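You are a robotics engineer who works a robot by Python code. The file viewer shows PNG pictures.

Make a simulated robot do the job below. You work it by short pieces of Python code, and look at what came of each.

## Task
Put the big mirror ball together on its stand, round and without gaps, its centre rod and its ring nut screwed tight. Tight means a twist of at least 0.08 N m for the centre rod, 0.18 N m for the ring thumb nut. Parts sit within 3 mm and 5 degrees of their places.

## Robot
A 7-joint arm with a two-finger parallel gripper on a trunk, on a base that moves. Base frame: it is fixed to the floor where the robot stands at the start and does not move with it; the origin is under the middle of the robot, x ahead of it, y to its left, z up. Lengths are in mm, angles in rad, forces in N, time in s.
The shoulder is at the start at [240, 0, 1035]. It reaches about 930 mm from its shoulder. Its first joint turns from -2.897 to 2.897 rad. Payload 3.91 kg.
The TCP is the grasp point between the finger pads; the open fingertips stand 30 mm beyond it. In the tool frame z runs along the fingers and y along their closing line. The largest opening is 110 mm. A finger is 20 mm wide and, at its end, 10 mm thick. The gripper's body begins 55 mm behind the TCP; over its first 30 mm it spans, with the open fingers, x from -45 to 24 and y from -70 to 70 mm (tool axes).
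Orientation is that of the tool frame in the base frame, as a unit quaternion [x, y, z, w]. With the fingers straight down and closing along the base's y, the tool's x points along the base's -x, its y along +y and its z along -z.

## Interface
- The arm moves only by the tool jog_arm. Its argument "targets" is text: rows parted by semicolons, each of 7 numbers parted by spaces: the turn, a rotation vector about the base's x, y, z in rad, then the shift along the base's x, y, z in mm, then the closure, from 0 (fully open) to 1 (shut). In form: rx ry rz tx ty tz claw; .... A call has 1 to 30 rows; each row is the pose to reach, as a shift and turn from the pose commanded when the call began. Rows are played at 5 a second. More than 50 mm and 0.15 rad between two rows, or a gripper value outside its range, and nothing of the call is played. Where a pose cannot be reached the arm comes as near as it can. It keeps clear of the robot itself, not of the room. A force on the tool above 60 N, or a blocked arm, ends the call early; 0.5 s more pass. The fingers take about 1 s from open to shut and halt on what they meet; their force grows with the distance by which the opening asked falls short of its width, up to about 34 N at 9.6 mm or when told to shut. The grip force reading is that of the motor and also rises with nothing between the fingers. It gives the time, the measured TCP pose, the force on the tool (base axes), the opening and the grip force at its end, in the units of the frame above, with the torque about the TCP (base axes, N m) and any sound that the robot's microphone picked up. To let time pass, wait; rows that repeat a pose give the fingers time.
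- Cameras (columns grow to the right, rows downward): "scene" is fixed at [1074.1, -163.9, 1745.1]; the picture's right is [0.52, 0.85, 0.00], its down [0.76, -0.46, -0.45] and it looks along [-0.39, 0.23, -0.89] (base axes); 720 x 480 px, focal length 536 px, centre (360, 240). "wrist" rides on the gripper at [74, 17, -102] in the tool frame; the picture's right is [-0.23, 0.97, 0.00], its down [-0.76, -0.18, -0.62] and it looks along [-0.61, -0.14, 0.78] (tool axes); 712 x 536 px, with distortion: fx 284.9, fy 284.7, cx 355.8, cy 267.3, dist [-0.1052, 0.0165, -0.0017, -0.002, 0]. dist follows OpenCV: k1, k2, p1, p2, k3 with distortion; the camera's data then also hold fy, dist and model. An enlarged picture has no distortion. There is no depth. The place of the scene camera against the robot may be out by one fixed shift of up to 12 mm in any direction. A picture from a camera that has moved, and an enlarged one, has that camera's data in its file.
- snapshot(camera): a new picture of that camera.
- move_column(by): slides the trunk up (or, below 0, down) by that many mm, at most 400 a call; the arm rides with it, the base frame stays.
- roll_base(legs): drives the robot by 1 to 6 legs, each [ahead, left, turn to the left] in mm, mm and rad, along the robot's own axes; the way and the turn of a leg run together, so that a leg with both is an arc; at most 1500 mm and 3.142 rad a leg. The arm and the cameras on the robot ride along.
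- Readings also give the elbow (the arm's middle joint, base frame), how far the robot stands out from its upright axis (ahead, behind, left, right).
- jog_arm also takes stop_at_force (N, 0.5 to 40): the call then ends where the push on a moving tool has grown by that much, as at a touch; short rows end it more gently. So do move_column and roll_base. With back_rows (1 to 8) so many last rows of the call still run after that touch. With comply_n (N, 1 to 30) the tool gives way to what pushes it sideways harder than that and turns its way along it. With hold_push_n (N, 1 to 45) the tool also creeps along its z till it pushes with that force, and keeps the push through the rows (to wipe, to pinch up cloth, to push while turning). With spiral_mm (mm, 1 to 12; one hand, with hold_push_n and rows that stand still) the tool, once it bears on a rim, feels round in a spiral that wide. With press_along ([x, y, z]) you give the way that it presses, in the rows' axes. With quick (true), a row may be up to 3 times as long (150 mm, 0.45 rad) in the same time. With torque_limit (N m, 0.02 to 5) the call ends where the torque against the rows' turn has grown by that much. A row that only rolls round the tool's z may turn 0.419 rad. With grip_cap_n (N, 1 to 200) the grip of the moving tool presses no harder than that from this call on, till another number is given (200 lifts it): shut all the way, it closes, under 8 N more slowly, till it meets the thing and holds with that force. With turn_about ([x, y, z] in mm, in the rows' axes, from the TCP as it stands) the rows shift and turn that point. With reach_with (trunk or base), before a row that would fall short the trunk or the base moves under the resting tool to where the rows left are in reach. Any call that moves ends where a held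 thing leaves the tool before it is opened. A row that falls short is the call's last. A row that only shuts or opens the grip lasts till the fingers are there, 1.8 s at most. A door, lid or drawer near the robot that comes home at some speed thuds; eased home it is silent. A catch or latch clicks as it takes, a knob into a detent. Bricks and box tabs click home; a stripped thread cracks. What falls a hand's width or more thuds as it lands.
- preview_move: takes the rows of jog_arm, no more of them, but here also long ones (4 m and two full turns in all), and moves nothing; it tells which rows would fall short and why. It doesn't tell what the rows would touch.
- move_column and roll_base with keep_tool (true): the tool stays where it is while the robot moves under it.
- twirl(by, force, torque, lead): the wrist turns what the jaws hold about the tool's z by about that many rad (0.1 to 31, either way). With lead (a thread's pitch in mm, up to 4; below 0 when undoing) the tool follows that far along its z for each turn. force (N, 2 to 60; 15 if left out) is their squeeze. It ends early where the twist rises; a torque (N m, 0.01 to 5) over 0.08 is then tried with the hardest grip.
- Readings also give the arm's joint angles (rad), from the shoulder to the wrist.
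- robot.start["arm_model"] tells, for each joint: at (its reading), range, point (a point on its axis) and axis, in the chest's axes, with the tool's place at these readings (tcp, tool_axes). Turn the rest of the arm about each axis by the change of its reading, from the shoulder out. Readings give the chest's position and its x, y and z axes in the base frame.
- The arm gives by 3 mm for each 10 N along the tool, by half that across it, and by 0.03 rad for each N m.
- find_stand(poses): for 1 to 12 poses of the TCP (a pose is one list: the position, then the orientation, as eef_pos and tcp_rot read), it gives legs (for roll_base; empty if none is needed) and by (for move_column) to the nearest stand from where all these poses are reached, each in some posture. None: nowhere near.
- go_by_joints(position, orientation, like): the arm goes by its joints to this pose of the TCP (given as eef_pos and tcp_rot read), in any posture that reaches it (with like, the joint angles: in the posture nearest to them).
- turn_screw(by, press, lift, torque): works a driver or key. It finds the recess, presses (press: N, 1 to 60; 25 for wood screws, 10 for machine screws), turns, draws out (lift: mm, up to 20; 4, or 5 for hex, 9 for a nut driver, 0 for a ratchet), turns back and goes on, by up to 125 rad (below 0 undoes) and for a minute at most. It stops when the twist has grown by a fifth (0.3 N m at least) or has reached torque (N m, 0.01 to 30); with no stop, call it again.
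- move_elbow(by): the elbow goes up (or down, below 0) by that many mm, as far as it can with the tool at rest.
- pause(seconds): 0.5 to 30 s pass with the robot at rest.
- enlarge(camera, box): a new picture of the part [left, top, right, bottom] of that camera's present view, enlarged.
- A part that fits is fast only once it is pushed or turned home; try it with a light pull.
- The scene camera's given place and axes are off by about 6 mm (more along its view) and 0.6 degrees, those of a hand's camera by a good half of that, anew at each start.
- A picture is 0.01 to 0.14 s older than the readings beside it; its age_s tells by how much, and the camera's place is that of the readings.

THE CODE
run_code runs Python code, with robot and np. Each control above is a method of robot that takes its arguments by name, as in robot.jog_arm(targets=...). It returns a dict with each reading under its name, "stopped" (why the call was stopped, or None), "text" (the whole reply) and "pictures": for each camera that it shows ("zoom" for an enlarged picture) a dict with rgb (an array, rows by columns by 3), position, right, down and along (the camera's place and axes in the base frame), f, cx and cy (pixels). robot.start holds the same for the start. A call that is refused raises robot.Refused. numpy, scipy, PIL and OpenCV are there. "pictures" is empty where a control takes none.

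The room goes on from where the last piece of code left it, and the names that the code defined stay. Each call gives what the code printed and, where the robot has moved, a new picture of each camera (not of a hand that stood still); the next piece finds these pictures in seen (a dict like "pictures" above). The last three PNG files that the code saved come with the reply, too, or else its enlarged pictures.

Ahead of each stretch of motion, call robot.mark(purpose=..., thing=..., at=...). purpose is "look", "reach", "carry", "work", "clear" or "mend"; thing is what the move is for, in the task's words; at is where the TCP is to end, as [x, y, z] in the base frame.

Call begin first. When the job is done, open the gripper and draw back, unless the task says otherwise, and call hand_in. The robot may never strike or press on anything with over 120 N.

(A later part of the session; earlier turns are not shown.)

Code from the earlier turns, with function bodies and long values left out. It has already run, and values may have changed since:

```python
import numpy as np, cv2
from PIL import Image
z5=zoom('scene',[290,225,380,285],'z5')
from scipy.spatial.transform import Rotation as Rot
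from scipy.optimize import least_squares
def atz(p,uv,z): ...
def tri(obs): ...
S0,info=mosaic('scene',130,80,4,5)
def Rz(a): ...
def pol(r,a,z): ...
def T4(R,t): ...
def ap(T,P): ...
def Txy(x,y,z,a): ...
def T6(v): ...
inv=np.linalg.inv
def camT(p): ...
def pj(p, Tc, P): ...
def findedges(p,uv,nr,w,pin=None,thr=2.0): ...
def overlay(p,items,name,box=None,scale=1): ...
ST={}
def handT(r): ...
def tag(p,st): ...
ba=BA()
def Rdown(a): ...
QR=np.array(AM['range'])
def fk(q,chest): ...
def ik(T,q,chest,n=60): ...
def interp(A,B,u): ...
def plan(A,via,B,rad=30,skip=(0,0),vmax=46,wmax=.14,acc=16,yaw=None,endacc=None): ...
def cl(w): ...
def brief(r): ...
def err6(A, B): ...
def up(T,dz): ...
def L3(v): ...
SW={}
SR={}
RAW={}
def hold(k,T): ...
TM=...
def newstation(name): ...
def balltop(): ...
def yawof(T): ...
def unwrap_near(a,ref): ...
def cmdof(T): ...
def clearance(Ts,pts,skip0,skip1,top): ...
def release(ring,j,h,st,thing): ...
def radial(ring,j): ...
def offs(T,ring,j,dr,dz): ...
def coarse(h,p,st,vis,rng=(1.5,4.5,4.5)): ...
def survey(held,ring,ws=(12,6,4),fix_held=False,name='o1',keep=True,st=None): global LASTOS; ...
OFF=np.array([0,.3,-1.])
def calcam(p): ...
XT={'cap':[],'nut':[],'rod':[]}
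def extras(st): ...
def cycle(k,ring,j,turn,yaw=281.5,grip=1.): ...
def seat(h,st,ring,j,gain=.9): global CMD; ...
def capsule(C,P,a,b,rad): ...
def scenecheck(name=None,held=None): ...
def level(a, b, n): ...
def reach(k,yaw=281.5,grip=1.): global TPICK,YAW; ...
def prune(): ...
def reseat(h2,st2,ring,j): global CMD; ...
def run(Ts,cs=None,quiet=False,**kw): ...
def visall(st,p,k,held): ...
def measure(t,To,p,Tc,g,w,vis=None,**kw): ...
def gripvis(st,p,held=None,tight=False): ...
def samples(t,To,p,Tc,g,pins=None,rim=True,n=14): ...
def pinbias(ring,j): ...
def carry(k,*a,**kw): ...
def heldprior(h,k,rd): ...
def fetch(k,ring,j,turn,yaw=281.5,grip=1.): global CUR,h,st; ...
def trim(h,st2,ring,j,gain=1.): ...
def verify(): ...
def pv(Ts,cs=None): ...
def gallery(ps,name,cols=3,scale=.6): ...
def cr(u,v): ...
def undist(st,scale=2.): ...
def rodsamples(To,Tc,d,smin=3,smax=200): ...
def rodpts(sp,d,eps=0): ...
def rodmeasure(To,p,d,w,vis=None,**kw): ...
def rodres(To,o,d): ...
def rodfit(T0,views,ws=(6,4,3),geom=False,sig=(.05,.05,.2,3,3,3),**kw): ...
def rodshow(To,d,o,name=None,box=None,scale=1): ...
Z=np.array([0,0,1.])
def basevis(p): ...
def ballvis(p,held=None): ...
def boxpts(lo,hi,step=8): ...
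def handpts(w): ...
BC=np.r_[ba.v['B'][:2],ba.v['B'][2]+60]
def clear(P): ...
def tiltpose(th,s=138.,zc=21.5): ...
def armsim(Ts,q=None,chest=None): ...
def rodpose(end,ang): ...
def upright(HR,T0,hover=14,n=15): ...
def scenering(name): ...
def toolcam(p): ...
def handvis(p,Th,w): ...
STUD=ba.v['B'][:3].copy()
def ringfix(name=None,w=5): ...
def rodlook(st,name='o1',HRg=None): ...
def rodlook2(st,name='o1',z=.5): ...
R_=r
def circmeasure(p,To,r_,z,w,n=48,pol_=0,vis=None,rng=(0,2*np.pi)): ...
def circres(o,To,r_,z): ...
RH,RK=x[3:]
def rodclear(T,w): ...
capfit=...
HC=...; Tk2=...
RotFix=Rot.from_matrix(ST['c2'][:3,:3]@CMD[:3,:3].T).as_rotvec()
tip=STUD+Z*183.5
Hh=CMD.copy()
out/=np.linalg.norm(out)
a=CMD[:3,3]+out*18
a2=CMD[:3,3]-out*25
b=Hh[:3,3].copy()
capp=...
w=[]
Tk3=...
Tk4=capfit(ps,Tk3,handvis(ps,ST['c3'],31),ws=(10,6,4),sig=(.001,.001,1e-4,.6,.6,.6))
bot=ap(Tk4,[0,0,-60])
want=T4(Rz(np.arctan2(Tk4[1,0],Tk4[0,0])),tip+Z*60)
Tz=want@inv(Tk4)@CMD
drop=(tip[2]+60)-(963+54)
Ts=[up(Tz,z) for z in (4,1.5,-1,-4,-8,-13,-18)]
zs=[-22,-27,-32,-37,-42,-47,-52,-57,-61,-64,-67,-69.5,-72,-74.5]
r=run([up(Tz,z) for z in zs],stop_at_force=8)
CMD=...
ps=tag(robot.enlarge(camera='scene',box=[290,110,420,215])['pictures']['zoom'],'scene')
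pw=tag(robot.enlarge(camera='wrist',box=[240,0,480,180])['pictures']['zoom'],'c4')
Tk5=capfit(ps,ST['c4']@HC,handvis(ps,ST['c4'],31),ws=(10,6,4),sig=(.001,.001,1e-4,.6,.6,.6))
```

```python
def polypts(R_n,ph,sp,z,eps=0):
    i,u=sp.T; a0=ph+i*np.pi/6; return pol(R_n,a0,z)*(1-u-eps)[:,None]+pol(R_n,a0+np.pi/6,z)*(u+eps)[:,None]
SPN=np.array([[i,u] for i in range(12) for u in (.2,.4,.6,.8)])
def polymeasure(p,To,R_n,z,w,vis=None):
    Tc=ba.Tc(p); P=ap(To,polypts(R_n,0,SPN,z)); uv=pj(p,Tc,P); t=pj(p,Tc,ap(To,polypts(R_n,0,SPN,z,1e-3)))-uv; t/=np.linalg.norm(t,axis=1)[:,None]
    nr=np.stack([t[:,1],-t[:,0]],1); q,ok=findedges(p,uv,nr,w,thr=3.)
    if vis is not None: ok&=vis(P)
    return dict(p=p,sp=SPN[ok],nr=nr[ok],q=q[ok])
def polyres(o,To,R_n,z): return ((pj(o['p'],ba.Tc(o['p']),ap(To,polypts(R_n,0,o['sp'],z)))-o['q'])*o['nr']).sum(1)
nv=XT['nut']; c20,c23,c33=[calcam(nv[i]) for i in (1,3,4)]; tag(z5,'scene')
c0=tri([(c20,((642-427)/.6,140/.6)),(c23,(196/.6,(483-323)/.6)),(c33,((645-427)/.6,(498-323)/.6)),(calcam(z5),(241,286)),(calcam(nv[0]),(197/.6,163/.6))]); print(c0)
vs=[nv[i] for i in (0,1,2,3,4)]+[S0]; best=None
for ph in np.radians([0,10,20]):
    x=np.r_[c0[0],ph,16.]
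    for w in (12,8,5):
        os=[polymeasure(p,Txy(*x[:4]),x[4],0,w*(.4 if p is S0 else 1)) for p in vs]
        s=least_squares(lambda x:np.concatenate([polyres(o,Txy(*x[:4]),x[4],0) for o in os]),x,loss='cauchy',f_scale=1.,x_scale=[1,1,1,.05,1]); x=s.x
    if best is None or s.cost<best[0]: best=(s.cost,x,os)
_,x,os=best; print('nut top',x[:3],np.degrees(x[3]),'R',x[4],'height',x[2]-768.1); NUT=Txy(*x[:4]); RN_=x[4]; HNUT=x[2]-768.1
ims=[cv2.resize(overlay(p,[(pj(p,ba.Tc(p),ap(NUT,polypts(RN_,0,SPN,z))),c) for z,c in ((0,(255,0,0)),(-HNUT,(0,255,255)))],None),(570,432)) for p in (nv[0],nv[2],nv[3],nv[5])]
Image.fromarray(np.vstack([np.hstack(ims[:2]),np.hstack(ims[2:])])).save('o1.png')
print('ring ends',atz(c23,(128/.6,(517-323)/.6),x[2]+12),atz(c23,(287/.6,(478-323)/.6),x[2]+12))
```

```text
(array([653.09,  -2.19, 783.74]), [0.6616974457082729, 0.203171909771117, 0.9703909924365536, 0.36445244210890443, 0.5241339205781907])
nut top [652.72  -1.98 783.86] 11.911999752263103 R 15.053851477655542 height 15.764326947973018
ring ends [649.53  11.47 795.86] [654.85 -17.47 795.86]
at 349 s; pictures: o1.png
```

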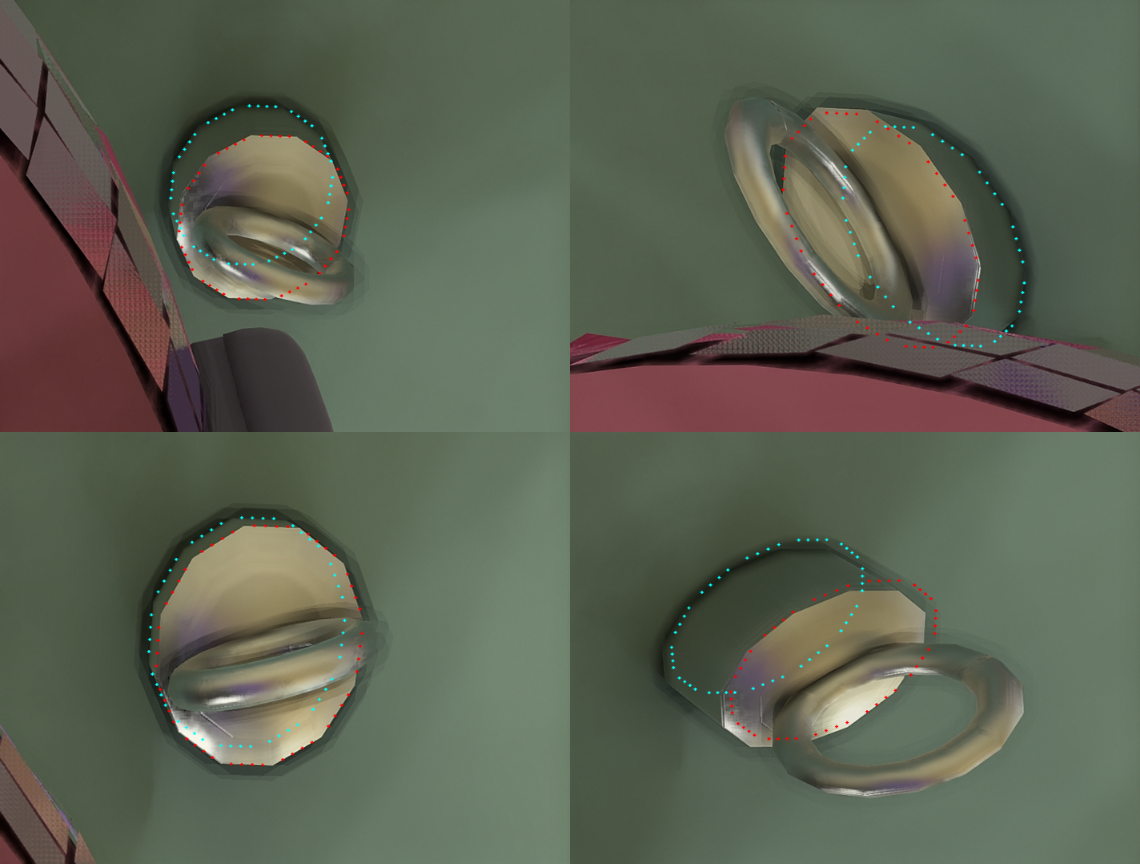

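```python
NC=NUT[:3,3].copy()
def clearB(P):   # finished ball with knob and rod
    dr=np.linalg.norm(P[:,:2]-STUD[:2],axis=1)
    return np.minimum(np.linalg.norm(P-BC,axis=1)-101,np.hypot(np.maximum(dr-15,0),np.maximum(P[:,2]-1027,0))).min()
def nutpose(th,hy=206.9,ztip=774.):
    R0=Rdown(np.radians(hy)); x0=R0[:,0]; z=-np.cos(th)*Z-np.sin(th)*x0; y=R0[:,1]
    return T4(np.stack([np.cross(y,z),y,z],1),np.r_[NC[:2],ztip]-z*30)
for thd in (0,15,20,25,30): T=nutpose(np.radians(thd)); P=ap(T,handpts(46)); print(thd,T[:3,3],round(clearB(P),1),round(P[:,2].min()-768.1,1))
def linkclear(ps):
    up_=np.array([ps[1]+(ps[3]-ps[1])*u for u in np.linspace(0,1,15)]); fo=np.array([ps[3]+(ps[5]-ps[3])*u for u in np.linspace(0,1,25)])
    return round(clearB(up_)),round(clearB(fo))
def swivel(T,q,chest,step=.06,n=40):
    out=[]
    for i in range(n):
        F,ps,ax=fk(q,chest); J=np.vstack([np.cross(ax,F[:3,3]-ps).T/300,ax.T]); nv_=np.linalg.svd(J)[2][-1]
        dz=np.cross(ax[:3],ps[3]-ps[:3])[:,2]@nv_[:3]; q2=q+nv_*step*np.sign(dz)
        if (q2<QR[:,0]).any() or (q2>QR[:,1]).any(): break
        q,e,ps=ik(T,q2,chest); out.append((q,ps))
    return out
TN=nutpose(np.radians(25))
for dzc in (0,60,120):
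    chest=np.array(R_['chest position'])+[0,0,dzc]; q=np.array(R_['joint angles']); q,_,_=ik(CMD,q,chest)
    for u in np.linspace(0,1,12): q,e,ps=ik(interp(CMD,TN,u),q,chest)
    print('trunk',dzc,'natural',q,ps[3],linkclear(ps))
    sw=swivel(TN,q,chest)
    for q_,ps in sw[3::4]+sw[-1:]: print('   ',q_,ps[3],linkclear(ps))
print(R_['trunk travel left (down, up)'])
```

```text
0 [652.72  -1.98 804.  ] -21.1 5.9
15 [656.23  -8.9  802.98] 7.9 3.3
20 [657.36 -11.13 802.19] 15.5 2.5
25 [658.46 -13.28 801.19] 23.4 1.7
30 [659.51 -15.35 799.98] 31.5 0.9
trunk 0 natural [-0.73  1.72  1.82  1.92  1.49  1.72 -0.06] [ 529.52  213.81 1086.63] (117, 20)
    [-0.69  1.85  1.93  1.92  1.4   1.58 -0.05] [ 531.53  197.41 1129.51] (136, 47)
    [-0.63  1.97  2.04  1.92  1.3   1.45 -0.02] [ 531.82  174.95 1168.2 ] (156, 73)
    [-0.56  2.08  2.16  1.92  1.2   1.33  0.02] [ 530.54  148.01 1201.44] (177, 96)
    [-0.5   2.15  2.26  1.92  1.13  1.25  0.06] [ 528.72  125.96 1222.37] (193, 111)
trunk 60 natural [-0.7   1.63  1.92  1.88  1.59  1.66 -0.07] [ 536.57  208.3  1111.8 ] (130, 35)
    [-0.65  1.75  2.02  1.88  1.49  1.52 -0.07] [ 543.74  191.44 1153.19] (148, 62)
    [-0.58  1.87  2.14  1.88  1.39  1.39 -0.05] [ 548.73  168.59 1190.7 ] (171, 86)
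    [-0.5   1.97  2.26  1.88  1.29  1.27 -0.02] [ 551.51  141.21 1223.11] (193, 109)
    [-0.41  2.06  2.38  1.88  1.19  1.15  0.02] [ 552.27  111.01 1249.78] (214, 122)
    [-0.31  2.13  2.52  1.88  1.09  1.05  0.07] [ 551.31   79.58 1270.64] (232, 130)
    [-0.29  2.15  2.55  1.88  1.06  1.03  0.09] [ 550.84   71.69 1274.98] (237, 131)
trunk 120 natural [-0.67  1.54  2.01  1.82  1.69  1.59 -0.07] [ 541.28  199.71 1135.75] (140, 50)
    [-0.61  1.65  2.11  1.82  1.58  1.46 -0.08] [ 552.95  182.55 1174.89] (163, 76)
    [-0.54  1.76  2.22  1.82  1.48  1.33 -0.08] [ 562.07  159.42 1210.51] (187, 99)
    [-0.45  1.86  2.34  1.82  1.37  1.21 -0.06] [ 568.47  131.7  1241.44] (211, 118)
    [-0.36  1.94  2.47  1.82  1.27  1.09 -0.03] [ 572.2   100.97 1266.99] (233, 127)
    [-0.28  1.99  2.56  1.82  1.18  1.01  0.01] [ 573.38   76.9  1282.51] (247, 133)
[-558.0, 124.0]
at 349 s; pictures: none, as the robot has not moved
```

```python
robot.mark(purpose='clear',thing='top cap of the mirror ball',at=L3(CMD[:3,3]+Z*70))
run([CMD.copy()],cl(48),quiet=True)
z0=R_['chest position'][2]
r=robot.move_column(by=70); R_=r; brief(r); print(r['chest position'],r['trunk travel left (down, up)']); CMD=up(CMD,r['chest position'][2]-z0); print(err6(handT(r),CMD))
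ps=tag(robot.enlarge(camera='scene',box=[290,120,420,235])['pictures']['zoom'],'scene'); Image.fromarray(cv2.resize(ps['rgb'],None,fx=1.5,fy=1.5,interpolation=cv2.INTER_CUBIC)).save('o2.png')
newstation('c5'); pw=tag(robot.enlarge(camera='wrist',box=[310,130,400,220])['pictures']['zoom'],'c5')
Tk6=capfit(pw,Txy(*(STUD+Z*172),0),None,ws=(14,8,4),sig=(.002,.002,1e-4,1,1,1)); print('knob',Tk6[:3,3]-STUD)
TN=nutpose(np.radians(23),ztip=774.5); outw=-TN[:3,2]*[1,1,0]; outw/=np.linalg.norm(outw)
HV=TN.copy(); HV[:3,3]+=outw*34+Z*72
b=HV[:3,3]+outw*30; b[2]=1040; a=level(CMD[:3,3].copy(),b,90)
Ts=plan(CMD,[a,b],HV,rad=[(45,50),(60,60)],skip=(20,40),endacc=9)
print(len(Ts),[round(clearB(ap(T,handpts(48)))) for T in Ts])
q=np.array(R_['joint angles']); chest=np.array(R_['chest position'])
for T in Ts+[interp(HV,TN,.5),TN]: q,e,ps_=ik(T,q,chest); print(ps_[3].round(),linkclear(ps_),end=' ')
pv(Ts+[TN]);
```

```text
t 351.0 pos [594.4, 109.2, 1103.3] F [-0.6, 0.2, 0.9] M [-0.01, -0.01, 0.02] w 48.0 g 0.0 elb [314.4, 331.6, 1238.4] q [-1.44  1.89  1.18  2.11  1.1   1.71 -0.41] | stop: None 
[140.8, 1.3, 1114.4] [-628.0, 54.0]
[ 0.5  -1.47 -0.16 -0.21  0.31 -0.24]
 cap fit 24 70 0.13977197420751922 [ 0.03  0.04 -0.  ] [ 0.67 -0.32 -0.14]
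knob [  0.67  -0.32 171.86]
13 [47, 47, 53, 76, 85, 92, 91, 76, 64, 60, 59, 57, 55]
[ 322.  330. 1242.] (312, 273) [ 343.  321. 1248.] (308, 271) [ 380.  303. 1258.] (300, 266) [ 425.  276. 1262.] (287, 255) [ 464.  247. 1259.] (269, 240) [ 496.  218. 1250.] (245, 224) [ 520.  197. 1234.] (221, 200) [ 533.  190. 1215.] (200, 172) [ 539.  188. 1198.] (185, 148) [ 543.  188. 1184.] (173, 128) [ 544.  190. 1174.] (165, 114) [ 544.  191. 1167.] (160, 105) [ 545.  191. 1165.] (158, 102) [ 540.  201. 1148.] (150, 74) [ 536.  210. 1130.] (143, 45)  preview: every row is in reach
at 351 s; pictures: scene, wrist, o2.png, o1.png
```

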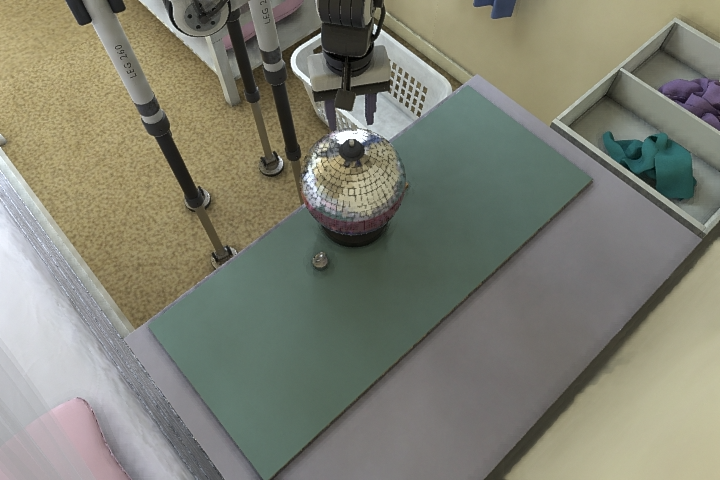

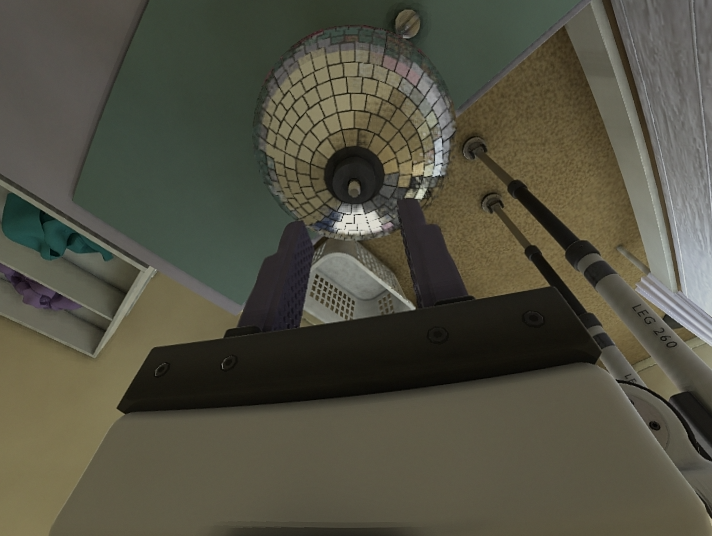

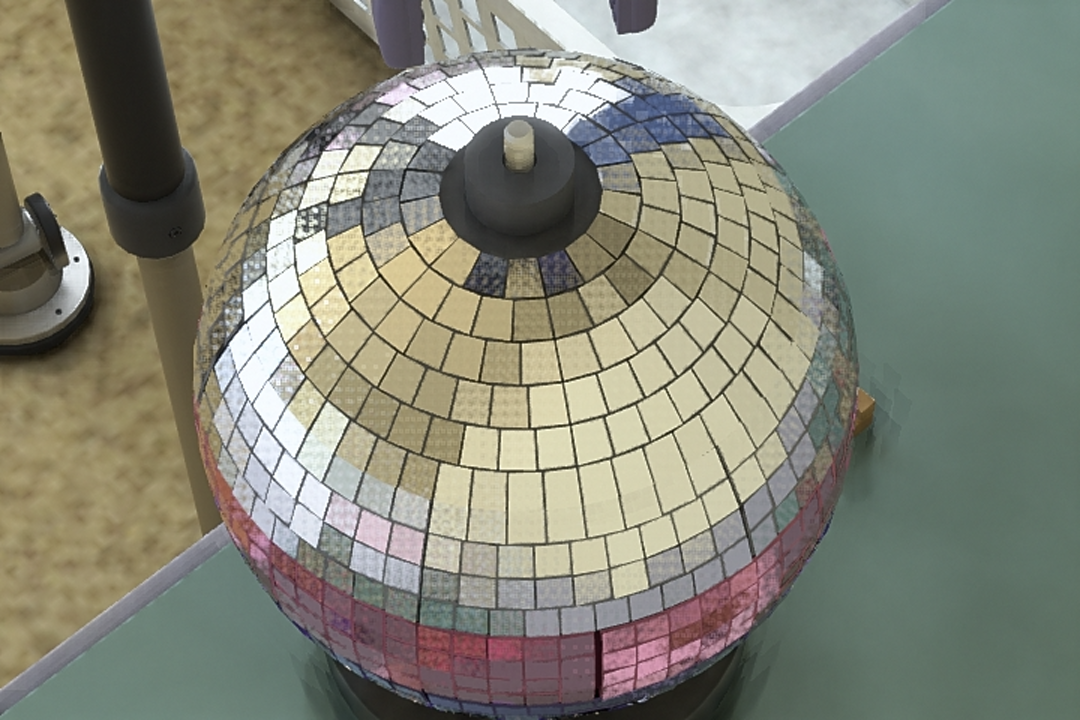

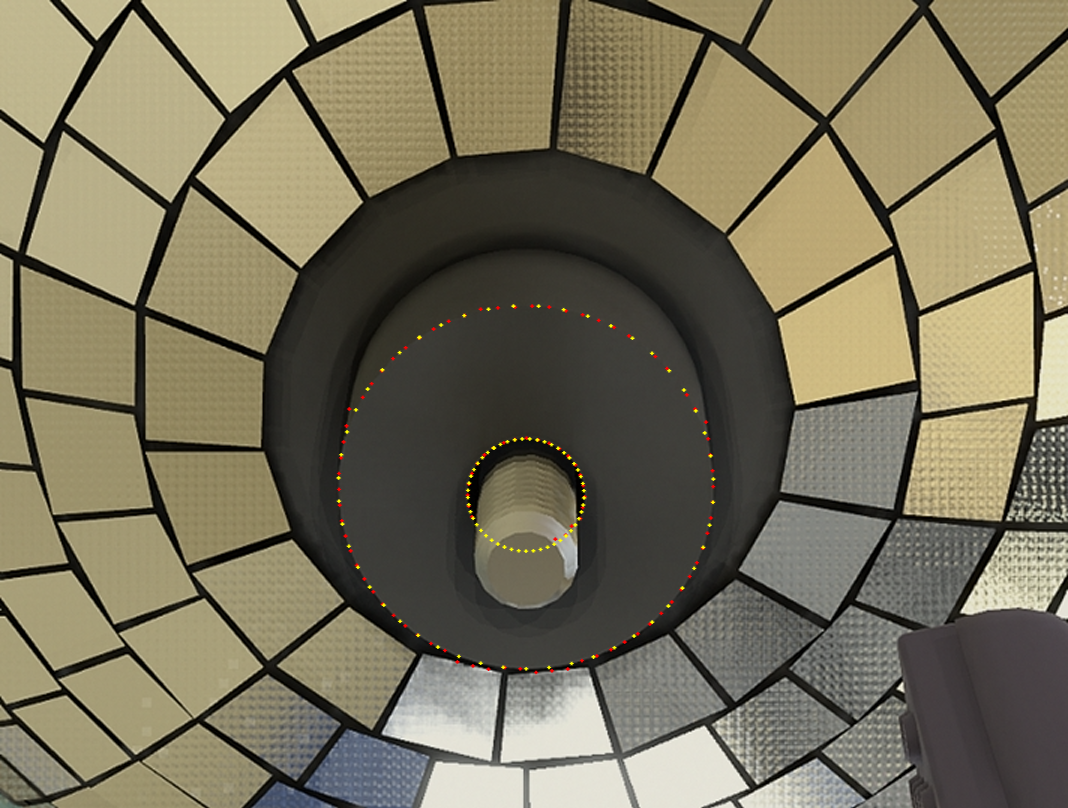

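```python
robot.mark(purpose='reach',thing='ring nut',at=L3(TN[:3,3]))
r=run(Ts,cl(46))
def armnow():
    F,ps_,_=fk(np.array(R_['joint angles']),np.array(R_['chest position'])); print(' elbow',R_['elbow'],'model',ps_[3],'link clearance',linkclear(ps_))
def armpred(Ts):
    q=np.array(R_['joint angles']); chest=np.array(R_['chest position'])
    for T in Ts: q,e,ps_=ik(T,q,chest)
    print(' predicted',q,ps_[3],linkclear(ps_)); return linkclear(ps_)[1]
armnow(); armpred([interp(HV,TN,u) for u in (.3,.6,1)])
if not r['stopped']:
    r=robot.move_elbow(by=90); R_=r; brief(r); armnow(); armpred([interp(HV,TN,u) for u in (.3,.6,1)]); print(err6(handT(r),CMD))
```

```text
t 354.0 pos [672.1, -44.6, 874.7] F [-0.3, 0.1, 0.4] M [0.05, 0.0, -0.03] w 46.2 g 0.0 elb [543.7, 192.1, 1165.5] q [-0.65  1.74  1.83  1.86  1.45  1.68 -0.07] | stop: None 
 elbow [543.7, 192.1, 1165.5] model [ 544.73  190.04 1166.07] link clearance (158, 103)
 predicted [-0.71  1.65  1.96  1.89  1.58  1.58 -0.07] [ 535.78  209.59 1130.82] (144, 46)
t 355.0 pos [672.1, -44.8, 875.0] F [0.3, 0.0, -0.3] M [0.04, -0.01, -0.02] w 46.2 g 0.1 elb [543.9, 146.8, 1250.5] q [-0.54  2.    2.08  1.86  1.24  1.4  -0.  ] | stop: None 
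 elbow [543.9, 146.8, 1250.5] model [ 542.73  146.63 1249.28] link clearance (218, 155)
 predicted [-0.56  1.9   2.2   1.89  1.37  1.29 -0.05] [ 548.91  162.37 1212.34] (189, 97)
[-1.31 -2.05  0.88  0.08  0.26 -0.15]
at 355 s; pictures: scene, wrist
```

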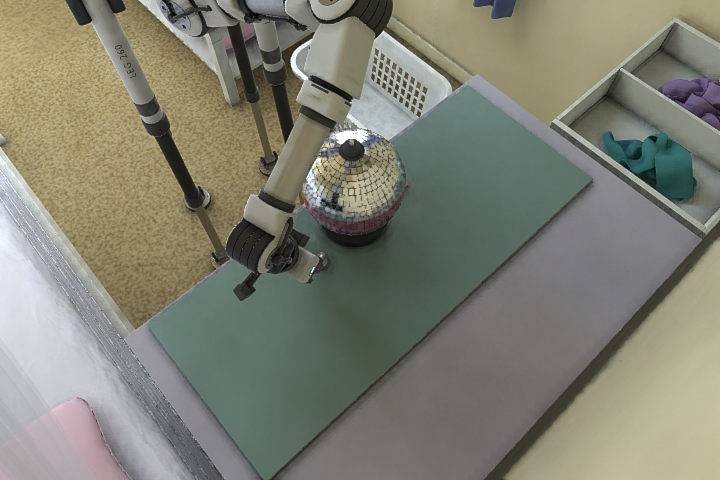

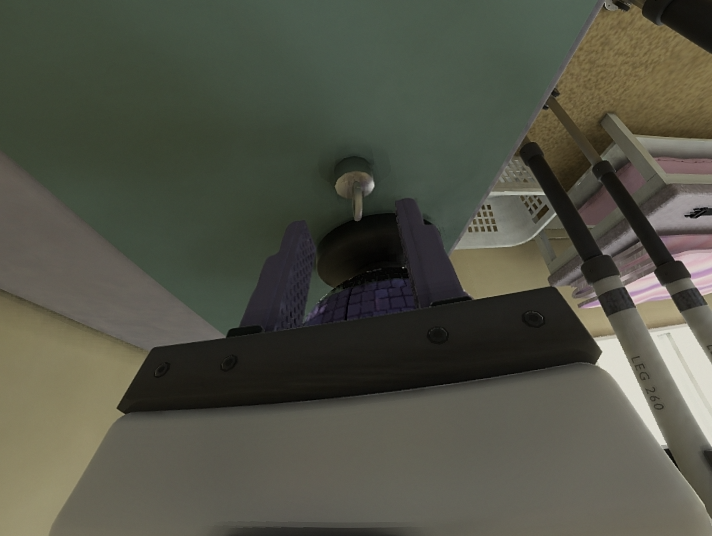

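```python
def nutfit(p,T0,vis,ws=(20,10,6,4),sig=(.002,.002,.05,3,3,2),name='o1'):
    x=np.zeros(6)
    for w in ws:
        To=T0@T6(x); C=ap(inv(To),ba.Tc(p)[:3,3]); ot=polymeasure(p,To,RN_,0,w,vis)
        def near(P):
            Q=ap(inv(To),P); return (((C-Q)[:,:2]*Q[:,:2]).sum(1)/np.linalg.norm(C-Q,axis=1)/15>.15)&(vis(P) if vis else True)
        ob=polymeasure(p,To,RN_,-16,w*.6,near)
        x=least_squares(lambda x:np.r_[polyres(ot,T0@T6(x),RN_,0),.5*polyres(ob,T0@T6(x),RN_,-16),x/np.array(sig)*.5],x,loss='cauchy',f_scale=.8,x_scale=[.01]*3+[1]*3).x
    To=T0@T6(x); print(' nut fit',len(ot['q']),len(ob['q']),np.median(abs(polyres(ot,To,RN_,0))),np.degrees(x[:3]),x[3:])
    overlay(p,[(ot['q'],(255,0,0)),(ob['q'],(255,0,0))]+[(pj(p,ba.Tc(p),ap(To,polypts(RN_,0,SPN,z))),c) for z,c in ((0,(255,255,0)),(-16,(0,255,255)))],name,scale=1.5); return To
PRE=TN.copy(); PRE[:3,3]+=-TN[:3,2]*20; PRE[:3,3]+=[1,1.5,-.5]
r=run(plan(CMD,[],PRE,acc=12,endacc=8)); armnow()
newstation('n1'); pn=tag(robot.enlarge(camera='wrist',box=[300,150,410,270])['pictures']['zoom'],'n1')
Tn1=nutfit(pn,NUT,handvis(pn,ST['n1'],46)); print('hand-cmd',err6(ST['n1'],CMD))
want=TN.copy(); want[:3,3]+=Tn1[:3,3]-NC; Tg=want@inv(ST['n1'])@CMD
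print('move',Tg[:3,3]-CMD[:3,3]); okk=armpred([Tg])>75 and np.linalg.norm(Tn1[:3,3]-NC)<4
if okk:
    A=CMD.copy(); r=run([interp(A,Tg,u) for u in (.3,.6,.85,1)],stop_at_force=5)
    if not r['stopped']:
        r=run([Tg],1.); armnow(); newstation('n2'); pn=tag(robot.enlarge(camera='wrist',box=[300,170,410,290])['pictures']['zoom'],'n2')
        Tn2=nutfit(pn,Tn1,handvis(pn,ST['n2'],29),name='o2'); HNn=inv(ST['n2'])@Tn2; print('nut top in tool',HNn[:3,3],HNn[:3,2])
```

```text
t 356.3 pos [661.9, -20.1, 819.0] F [-0.1, 0.1, 0.2] M [-0.02, 0.0, 0.0] w 46.2 g 0.0 elb [542.9, 178.7, 1192.8] q [-0.62  1.84  2.07  1.89  1.42  1.43 -0.05] | stop: None 
 elbow [542.9, 178.7, 1192.8] model [ 545.12  179.64 1193.67] link clearance (178, 93)
 nut fit 42 19 0.25605583363787693 [-0.1  -0.08  0.32] [-0.38  0.82 -0.88]
hand-cmd [-0.25 -2.13 -0.24  0.06  0.27 -0.09]
move [ -4.83   8.32 -18.55]
 predicted [-0.63  1.82  2.11  1.9   1.46  1.39 -0.07] [ 543.91  185.43 1184.56] (172, 77)
t 357.7 pos [657.1, -11.0, 801.8] F [-0.5, 0.2, -0.2] M [0.02, 0.01, 0.01] w 46.2 g 0.0 elb [545.9, 184.2, 1182.9] q [-0.63  1.82  2.1   1.89  1.45  1.4  -0.06] | stop: None 
t 358.6 pos [657.5, -11.1, 802.0] F [-0.8, 0.8, 0.8] M [0.01, 0.02, -0.01] w 28.0 g 34.0 elb [542.5, 185.4, 1185.9] q [-0.63  1.82  2.1   1.9   1.46  1.39 -0.06] | stop: None 
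 elbow [542.5, 185.4, 1185.9] model [ 543.55  185.4  1185.35] link clearance (173, 78)
 nut fit 38 17 0.7263232983010512 [ 0.01  0.01 -0.48] [ 1.16 -0.46  0.47]
nut top in tool [-2.22 -0.2  20.72] [-0.39 -0.   -0.92]
at 359 s; pictures: scene, wrist, o1.png, o2.png
```

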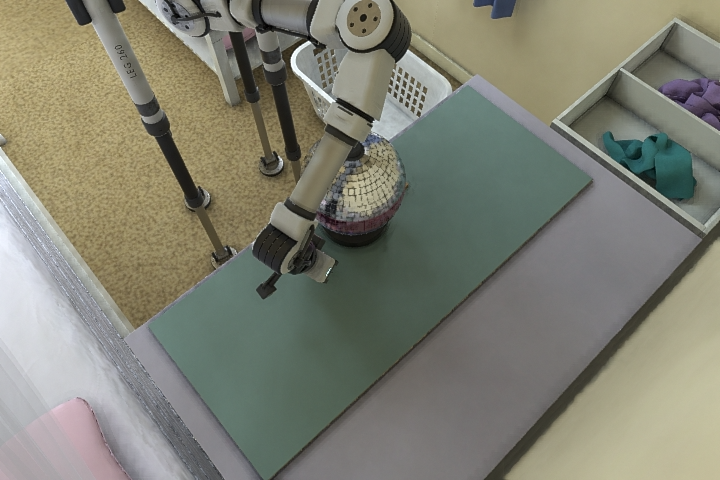

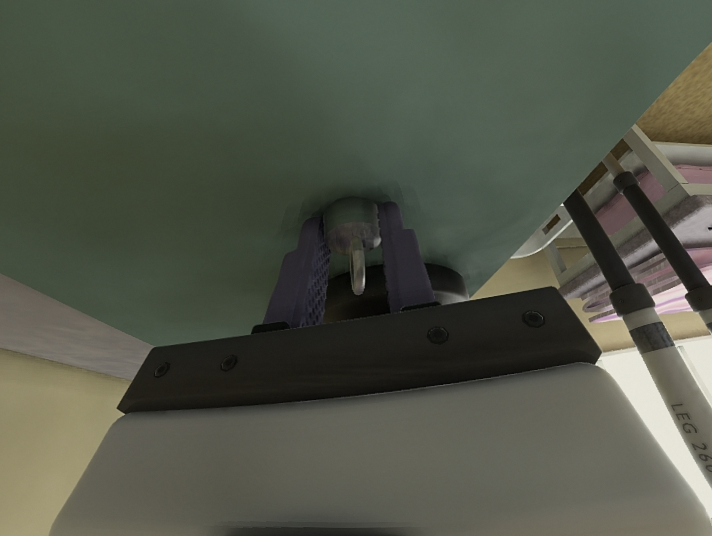

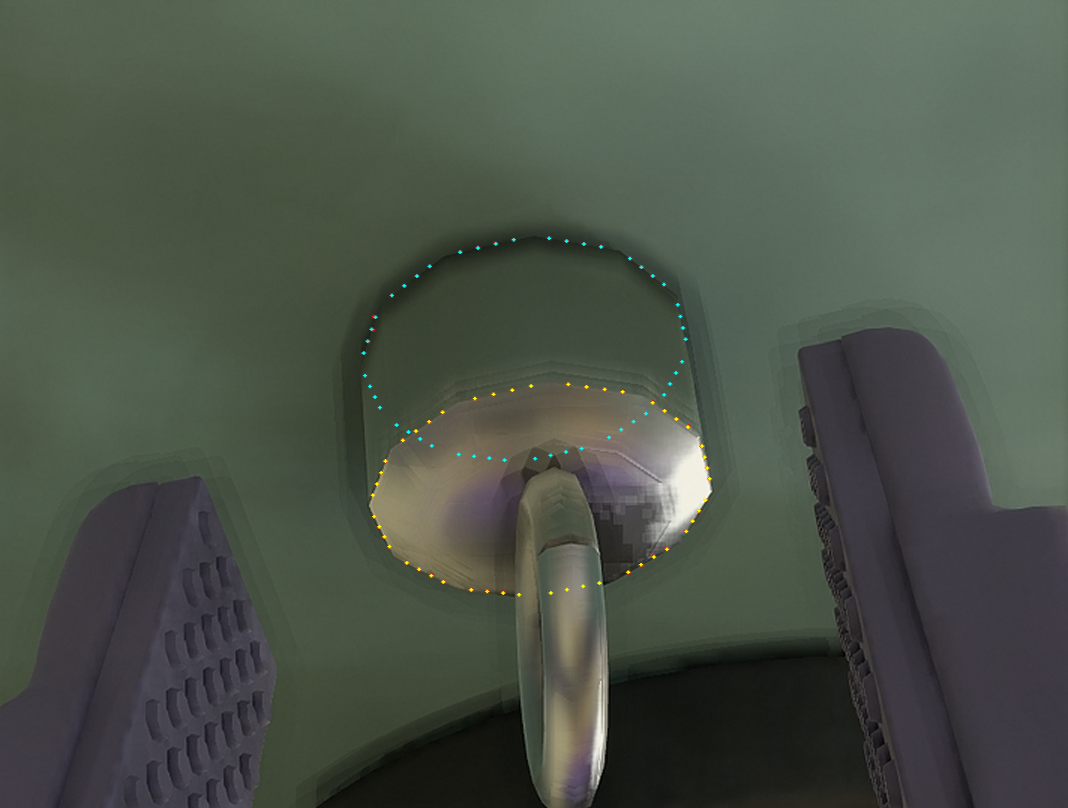

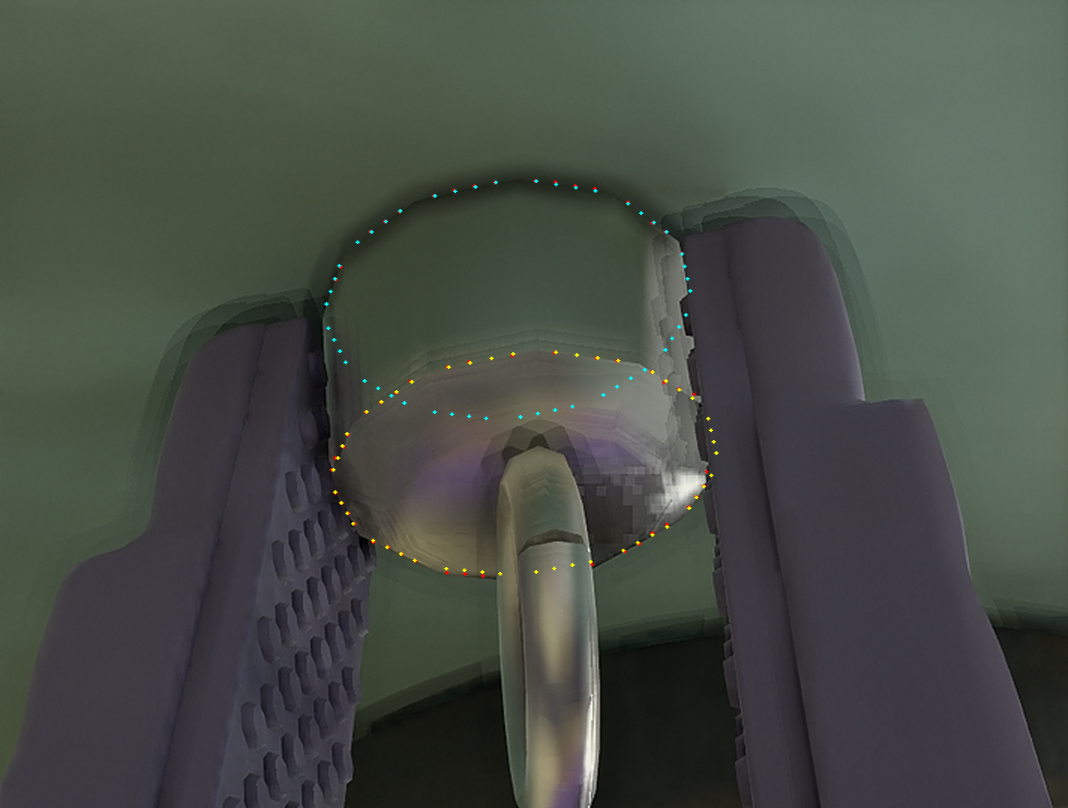

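```python
RT=STUD+Z*184.   # rod tip
def nuthover(dyaw,gap=8):
    N=T4(Rz(np.arctan2(Tn2[1,0],Tn2[0,0])+dyaw),RT+Z*(16+gap)); T=N@inv(HNn)
    T[:3,:3]=Rz(dyaw)@CMD[:3,:3]; return cmdof(T)
for dy in (0,60,90,120):
    Hh=nuthover(np.radians(dy)); a=CMD[:3,3]+outw*22; a[2]=930; a2=CMD[:3,3]+outw*10; a2[2]=1085; b=Hh[:3,3].copy(); b[2]=1090
    Ts=plan(CMD,[a,a2,b],Hh,rad=[(60,60),(70,60),(45,14)],skip=(170,25),yaw=np.radians(dy),endacc=8,acc=14)
    print(dy,len(Ts),'hand',min(round(clearB(ap(T,handpts(29)))) for T in Ts),'nut',min(round(clearB(ap(T@HNn,pol(15,np.linspace(0,6.28,12),-16)))) for T in Ts[:-2])); armpred(Ts); pv(Ts)
    if dy==90: KEEP=(Ts,Hh)
Ts,Hh=KEEP
if pv(Ts):
    robot.mark(purpose='carry',thing='ring nut',at=L3(Hh[:3,3]-Z*14))
    r=run(Ts); newstation('n3'); pn=tag(robot.enlarge(camera='wrist',box=[295,130,415,280])['pictures']['zoom'],'n3')
    Tn3=nutfit(pn,ST['n3']@HNn,handvis(pn,ST['n3'],29),ws=(10,6,4),sig=(.01,.01,.01,1,1,1),name='o2'); print('nut bottom - tip',ap(Tn3,[0,0,-16])-RT,Tn3[:3,2]*100)
```

```text
0 14 hand 12 nut 23
 predicted [-1.24  2.13  1.46  2.1   1.13  1.76  0.26] [ 372.92  275.22 1309.67] (314, 241)
 preview: every row is in reach
60 17 hand 12 nut 23
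 predicted [-1.25  2.14  1.59  1.9   0.83  1.73 -0.53] [ 369.6   277.37 1308.86] (314, 241)
 preview: every row is in reach
90 20 hand 12 nut 24
 predicted [-1.34  2.14  1.6   1.88  0.71  1.62 -0.93] [ 343.64  288.06 1308.89] (319, 243)
 preview: every row is in reach
120 24 hand 12 nut 23
 predicted [-1.48  2.14  1.57  1.94  0.63  1.46 -1.34] [ 304.02  298.71 1309.86] (323, 244)
 preview: every row is in reach
 preview: every row is in reach
t 363.0 pos [605.7, 114.1, 1069.5] F [0.6, -0.1, -0.4] M [0.02, -0.01, 0.01] w 28.1 g 33.8 elb [352.2, 313.0, 1260.5] q [-1.33  1.97  1.48  1.87  0.82  1.74 -1.04] | stop: None 
 nut fit 40 19 0.28616924476732 [ 0.02 -0.21  0.15] [ 0.01 -0.24  0.24]
nut bottom - tip [2.53 0.19 9.13] [  0.32  -0.62 100.  ]
at 363 s; pictures: scene, wrist, o2.png
```

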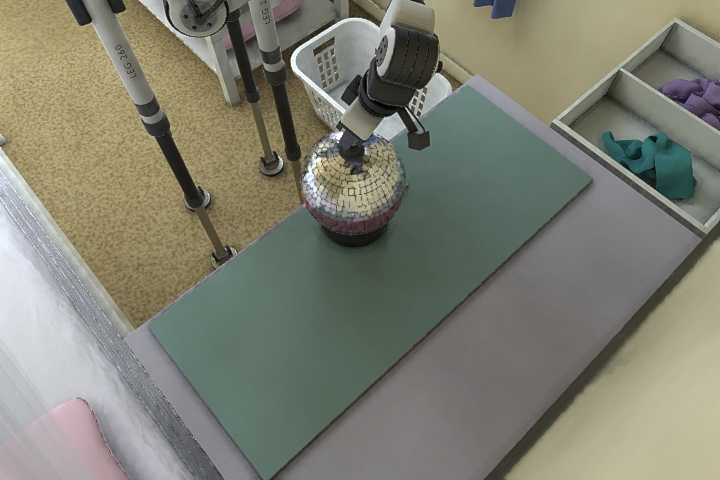

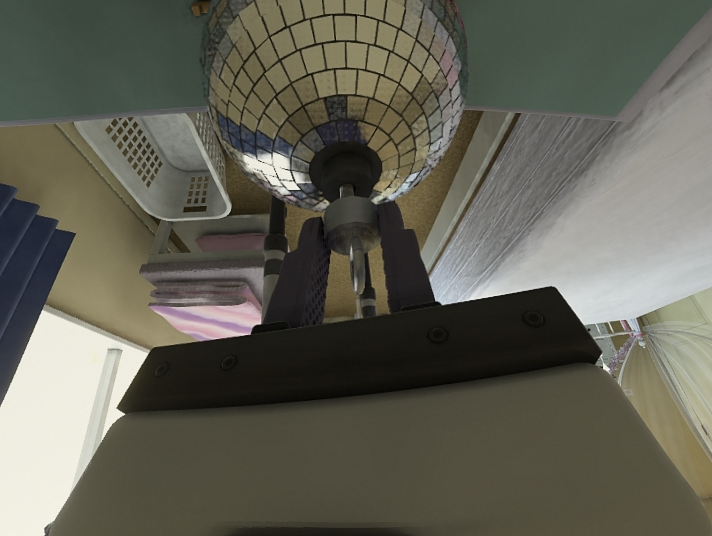

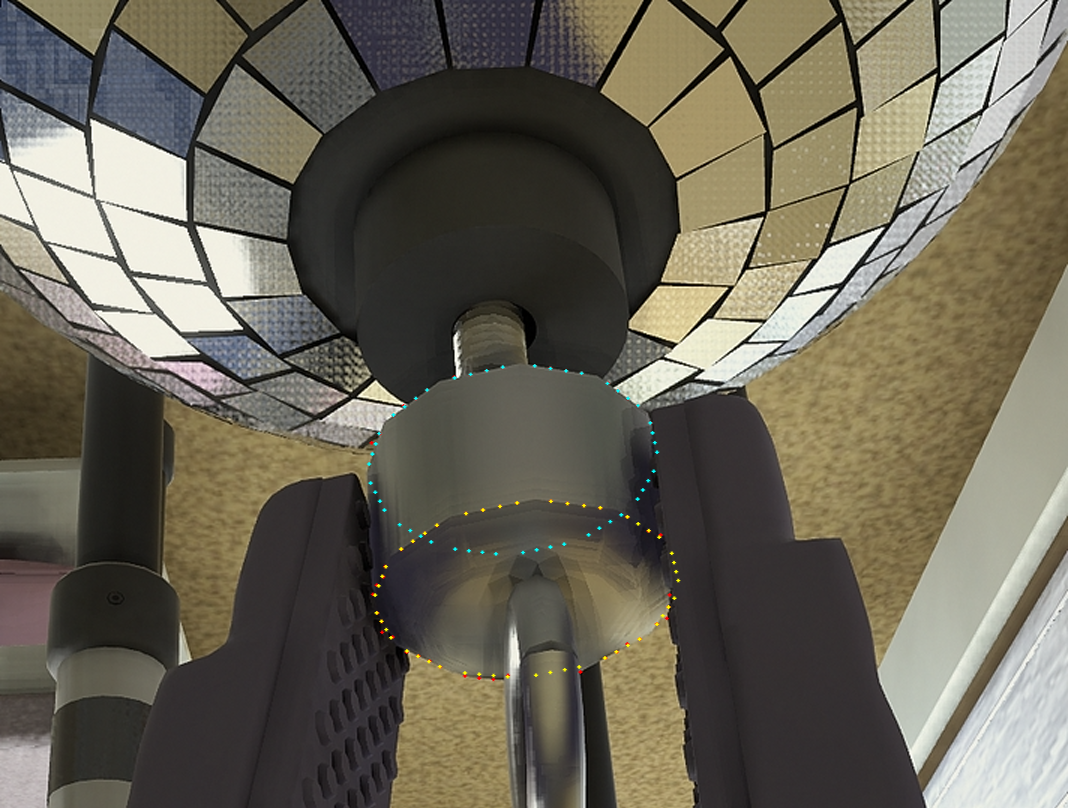

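```python
KN=Txy(*(STUD+[.55,-.25,171.85]),0)
def knobfit(p,Tn,st,name='o1'):
    x=np.zeros(3); C=ba.Tc(p)[:3,3]; hv=handvis(p,ST[st],SW[st]); Ni=inv(Tn); a0=np.arctan2(*(C-KN[:3,3])[[1,0]])
    def vis(P):
        Q=ap(Ni,P); c=ap(Ni,C); ok=hv(P)
        for z in np.linspace(-16,0,9):
            t=(z-c[2])/(Q[:,2]-c[2]); ok&=np.linalg.norm((c+(Q-c)*t[:,None])[:,:2],axis=1)>16
        return ok
    for w in (12,7,4):
        To=KN@Txy(*x,0); os=[(circmeasure(p,To,RK,0,w,90,0,vis),RK,0),(circmeasure(p,To,RK,-14,w,30,0,vis,rng=(a0-1.2,a0+1.2)),RK,-14),(circmeasure(p,To,RH,0,w*.6,14,1,vis,rng=(a0-1.5,a0+1.5)),RH,0)]
        x=least_squares(lambda x:np.concatenate([circres(o,KN@Txy(*x,0),r_,z) for o,r_,z in os]+[x/1.5]),x,loss='cauchy',f_scale=.8).x
    To=KN@Txy(*x,0); print(' knob fit',[(len(o['q']),round(float(np.median(abs(circres(o,To,r_,z)))),2)) for o,r_,z in os if len(o['q'])],x)
    overlay(p,[(o['q'],(255,0,0)) for o,_,_ in os]+[(pj(p,ba.Tc(p),ap(To,pol(r_,o['a'],z))),(255,255,0)) for o,r_,z in os]+[(pj(p,ba.Tc(p),STUD+x+pol(4,a0+s_*np.pi/2,np.linspace(172,183,8))),(0,255,255)) for s_ in (-1,1)],name,scale=1.5)
    return x
dk=knobfit(pn,Tn3,'n3'); e_=ap(Tn3,[0,0,-16])-(RT+dk); print('nut bottom - tip',e_)
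want=T4(Rz(np.arctan2(Tn3[1,0],Tn3[0,0])),RT+dk+Z*16); Tz=want@inv(Tn3)@CMD; Tz[:2,3]+=.1*e_[:2]
```

```text
knob fit [(62, 0.18), (30, 0.72), (11, 0.49)] [-0.28  0.53  0.4 ]
nut bottom - tip [ 2.81 -0.34  8.73]
at 363 s; pictures: o1.png
```

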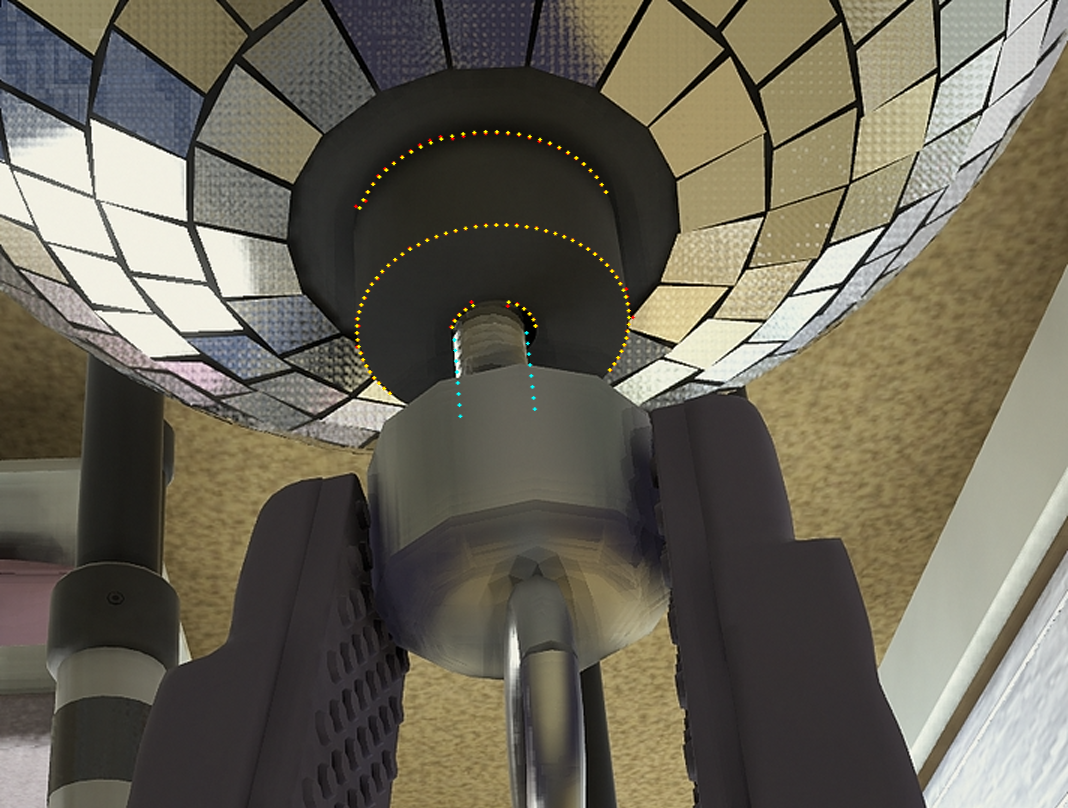

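```python
r=run([up(Tz,z) for z in (6,3.5,1.5,-.5,-2.5,-4.5,-6.5,-8.5,-10)],stop_at_force=5)
if r['stopped']: CMD=up(Tz,Tz[2,3]*0+(r['eef_pos'][2]-(ST['n3'][2,3]-e_[2])))
newstation('n4'); pn=tag(robot.enlarge(camera='wrist',box=[295,130,415,280])['pictures']['zoom'],'n4')
Tn4=nutfit(pn,ST['n4']@inv(ST['n3'])@Tn3,handvis(pn,ST['n4'],29),ws=(10,6,4),sig=(.01,.01,.01,1,1,1),name='o2')
dk=knobfit(pn,Tn4,'n4'); e_=ap(Tn4,[0,0,-16])-(RT+dk); print('nut bottom - tip',e_,'above knob',e_[2]+184-171.85,Tn4[:3,2]*100)
```

```text
t 364.9 pos [600.1, 114.6, 1061.0] F [1.2, -0.4, 0.6] M [0.01, -0.03, -0.03] w 28.1 g 34.0 elb [350.2, 316.9, 1249.7] q [-1.34  1.96  1.48  1.9   0.83  1.73 -1.04] | stop: stopped in row 7: the force on the tool changed by as much as was asked; the commanded pose now lies on the row's line, as far along as the tool got 
 nut fit 40 19 0.300125664099595 [-0.02  0.06  0.11] [-0.03 -0.06  0.04]
 knob fit [(56, 0.12), (30, 0.68), (9, 0.88)] [-0.94 -0.73 -0.03]
nut bottom - tip [-1.31  0.21  0.13] above knob 12.275082826111344 [ -0.3    0.71 100.  ]
at 365 s; pictures: scene, wrist, o2.png, o1.png
```

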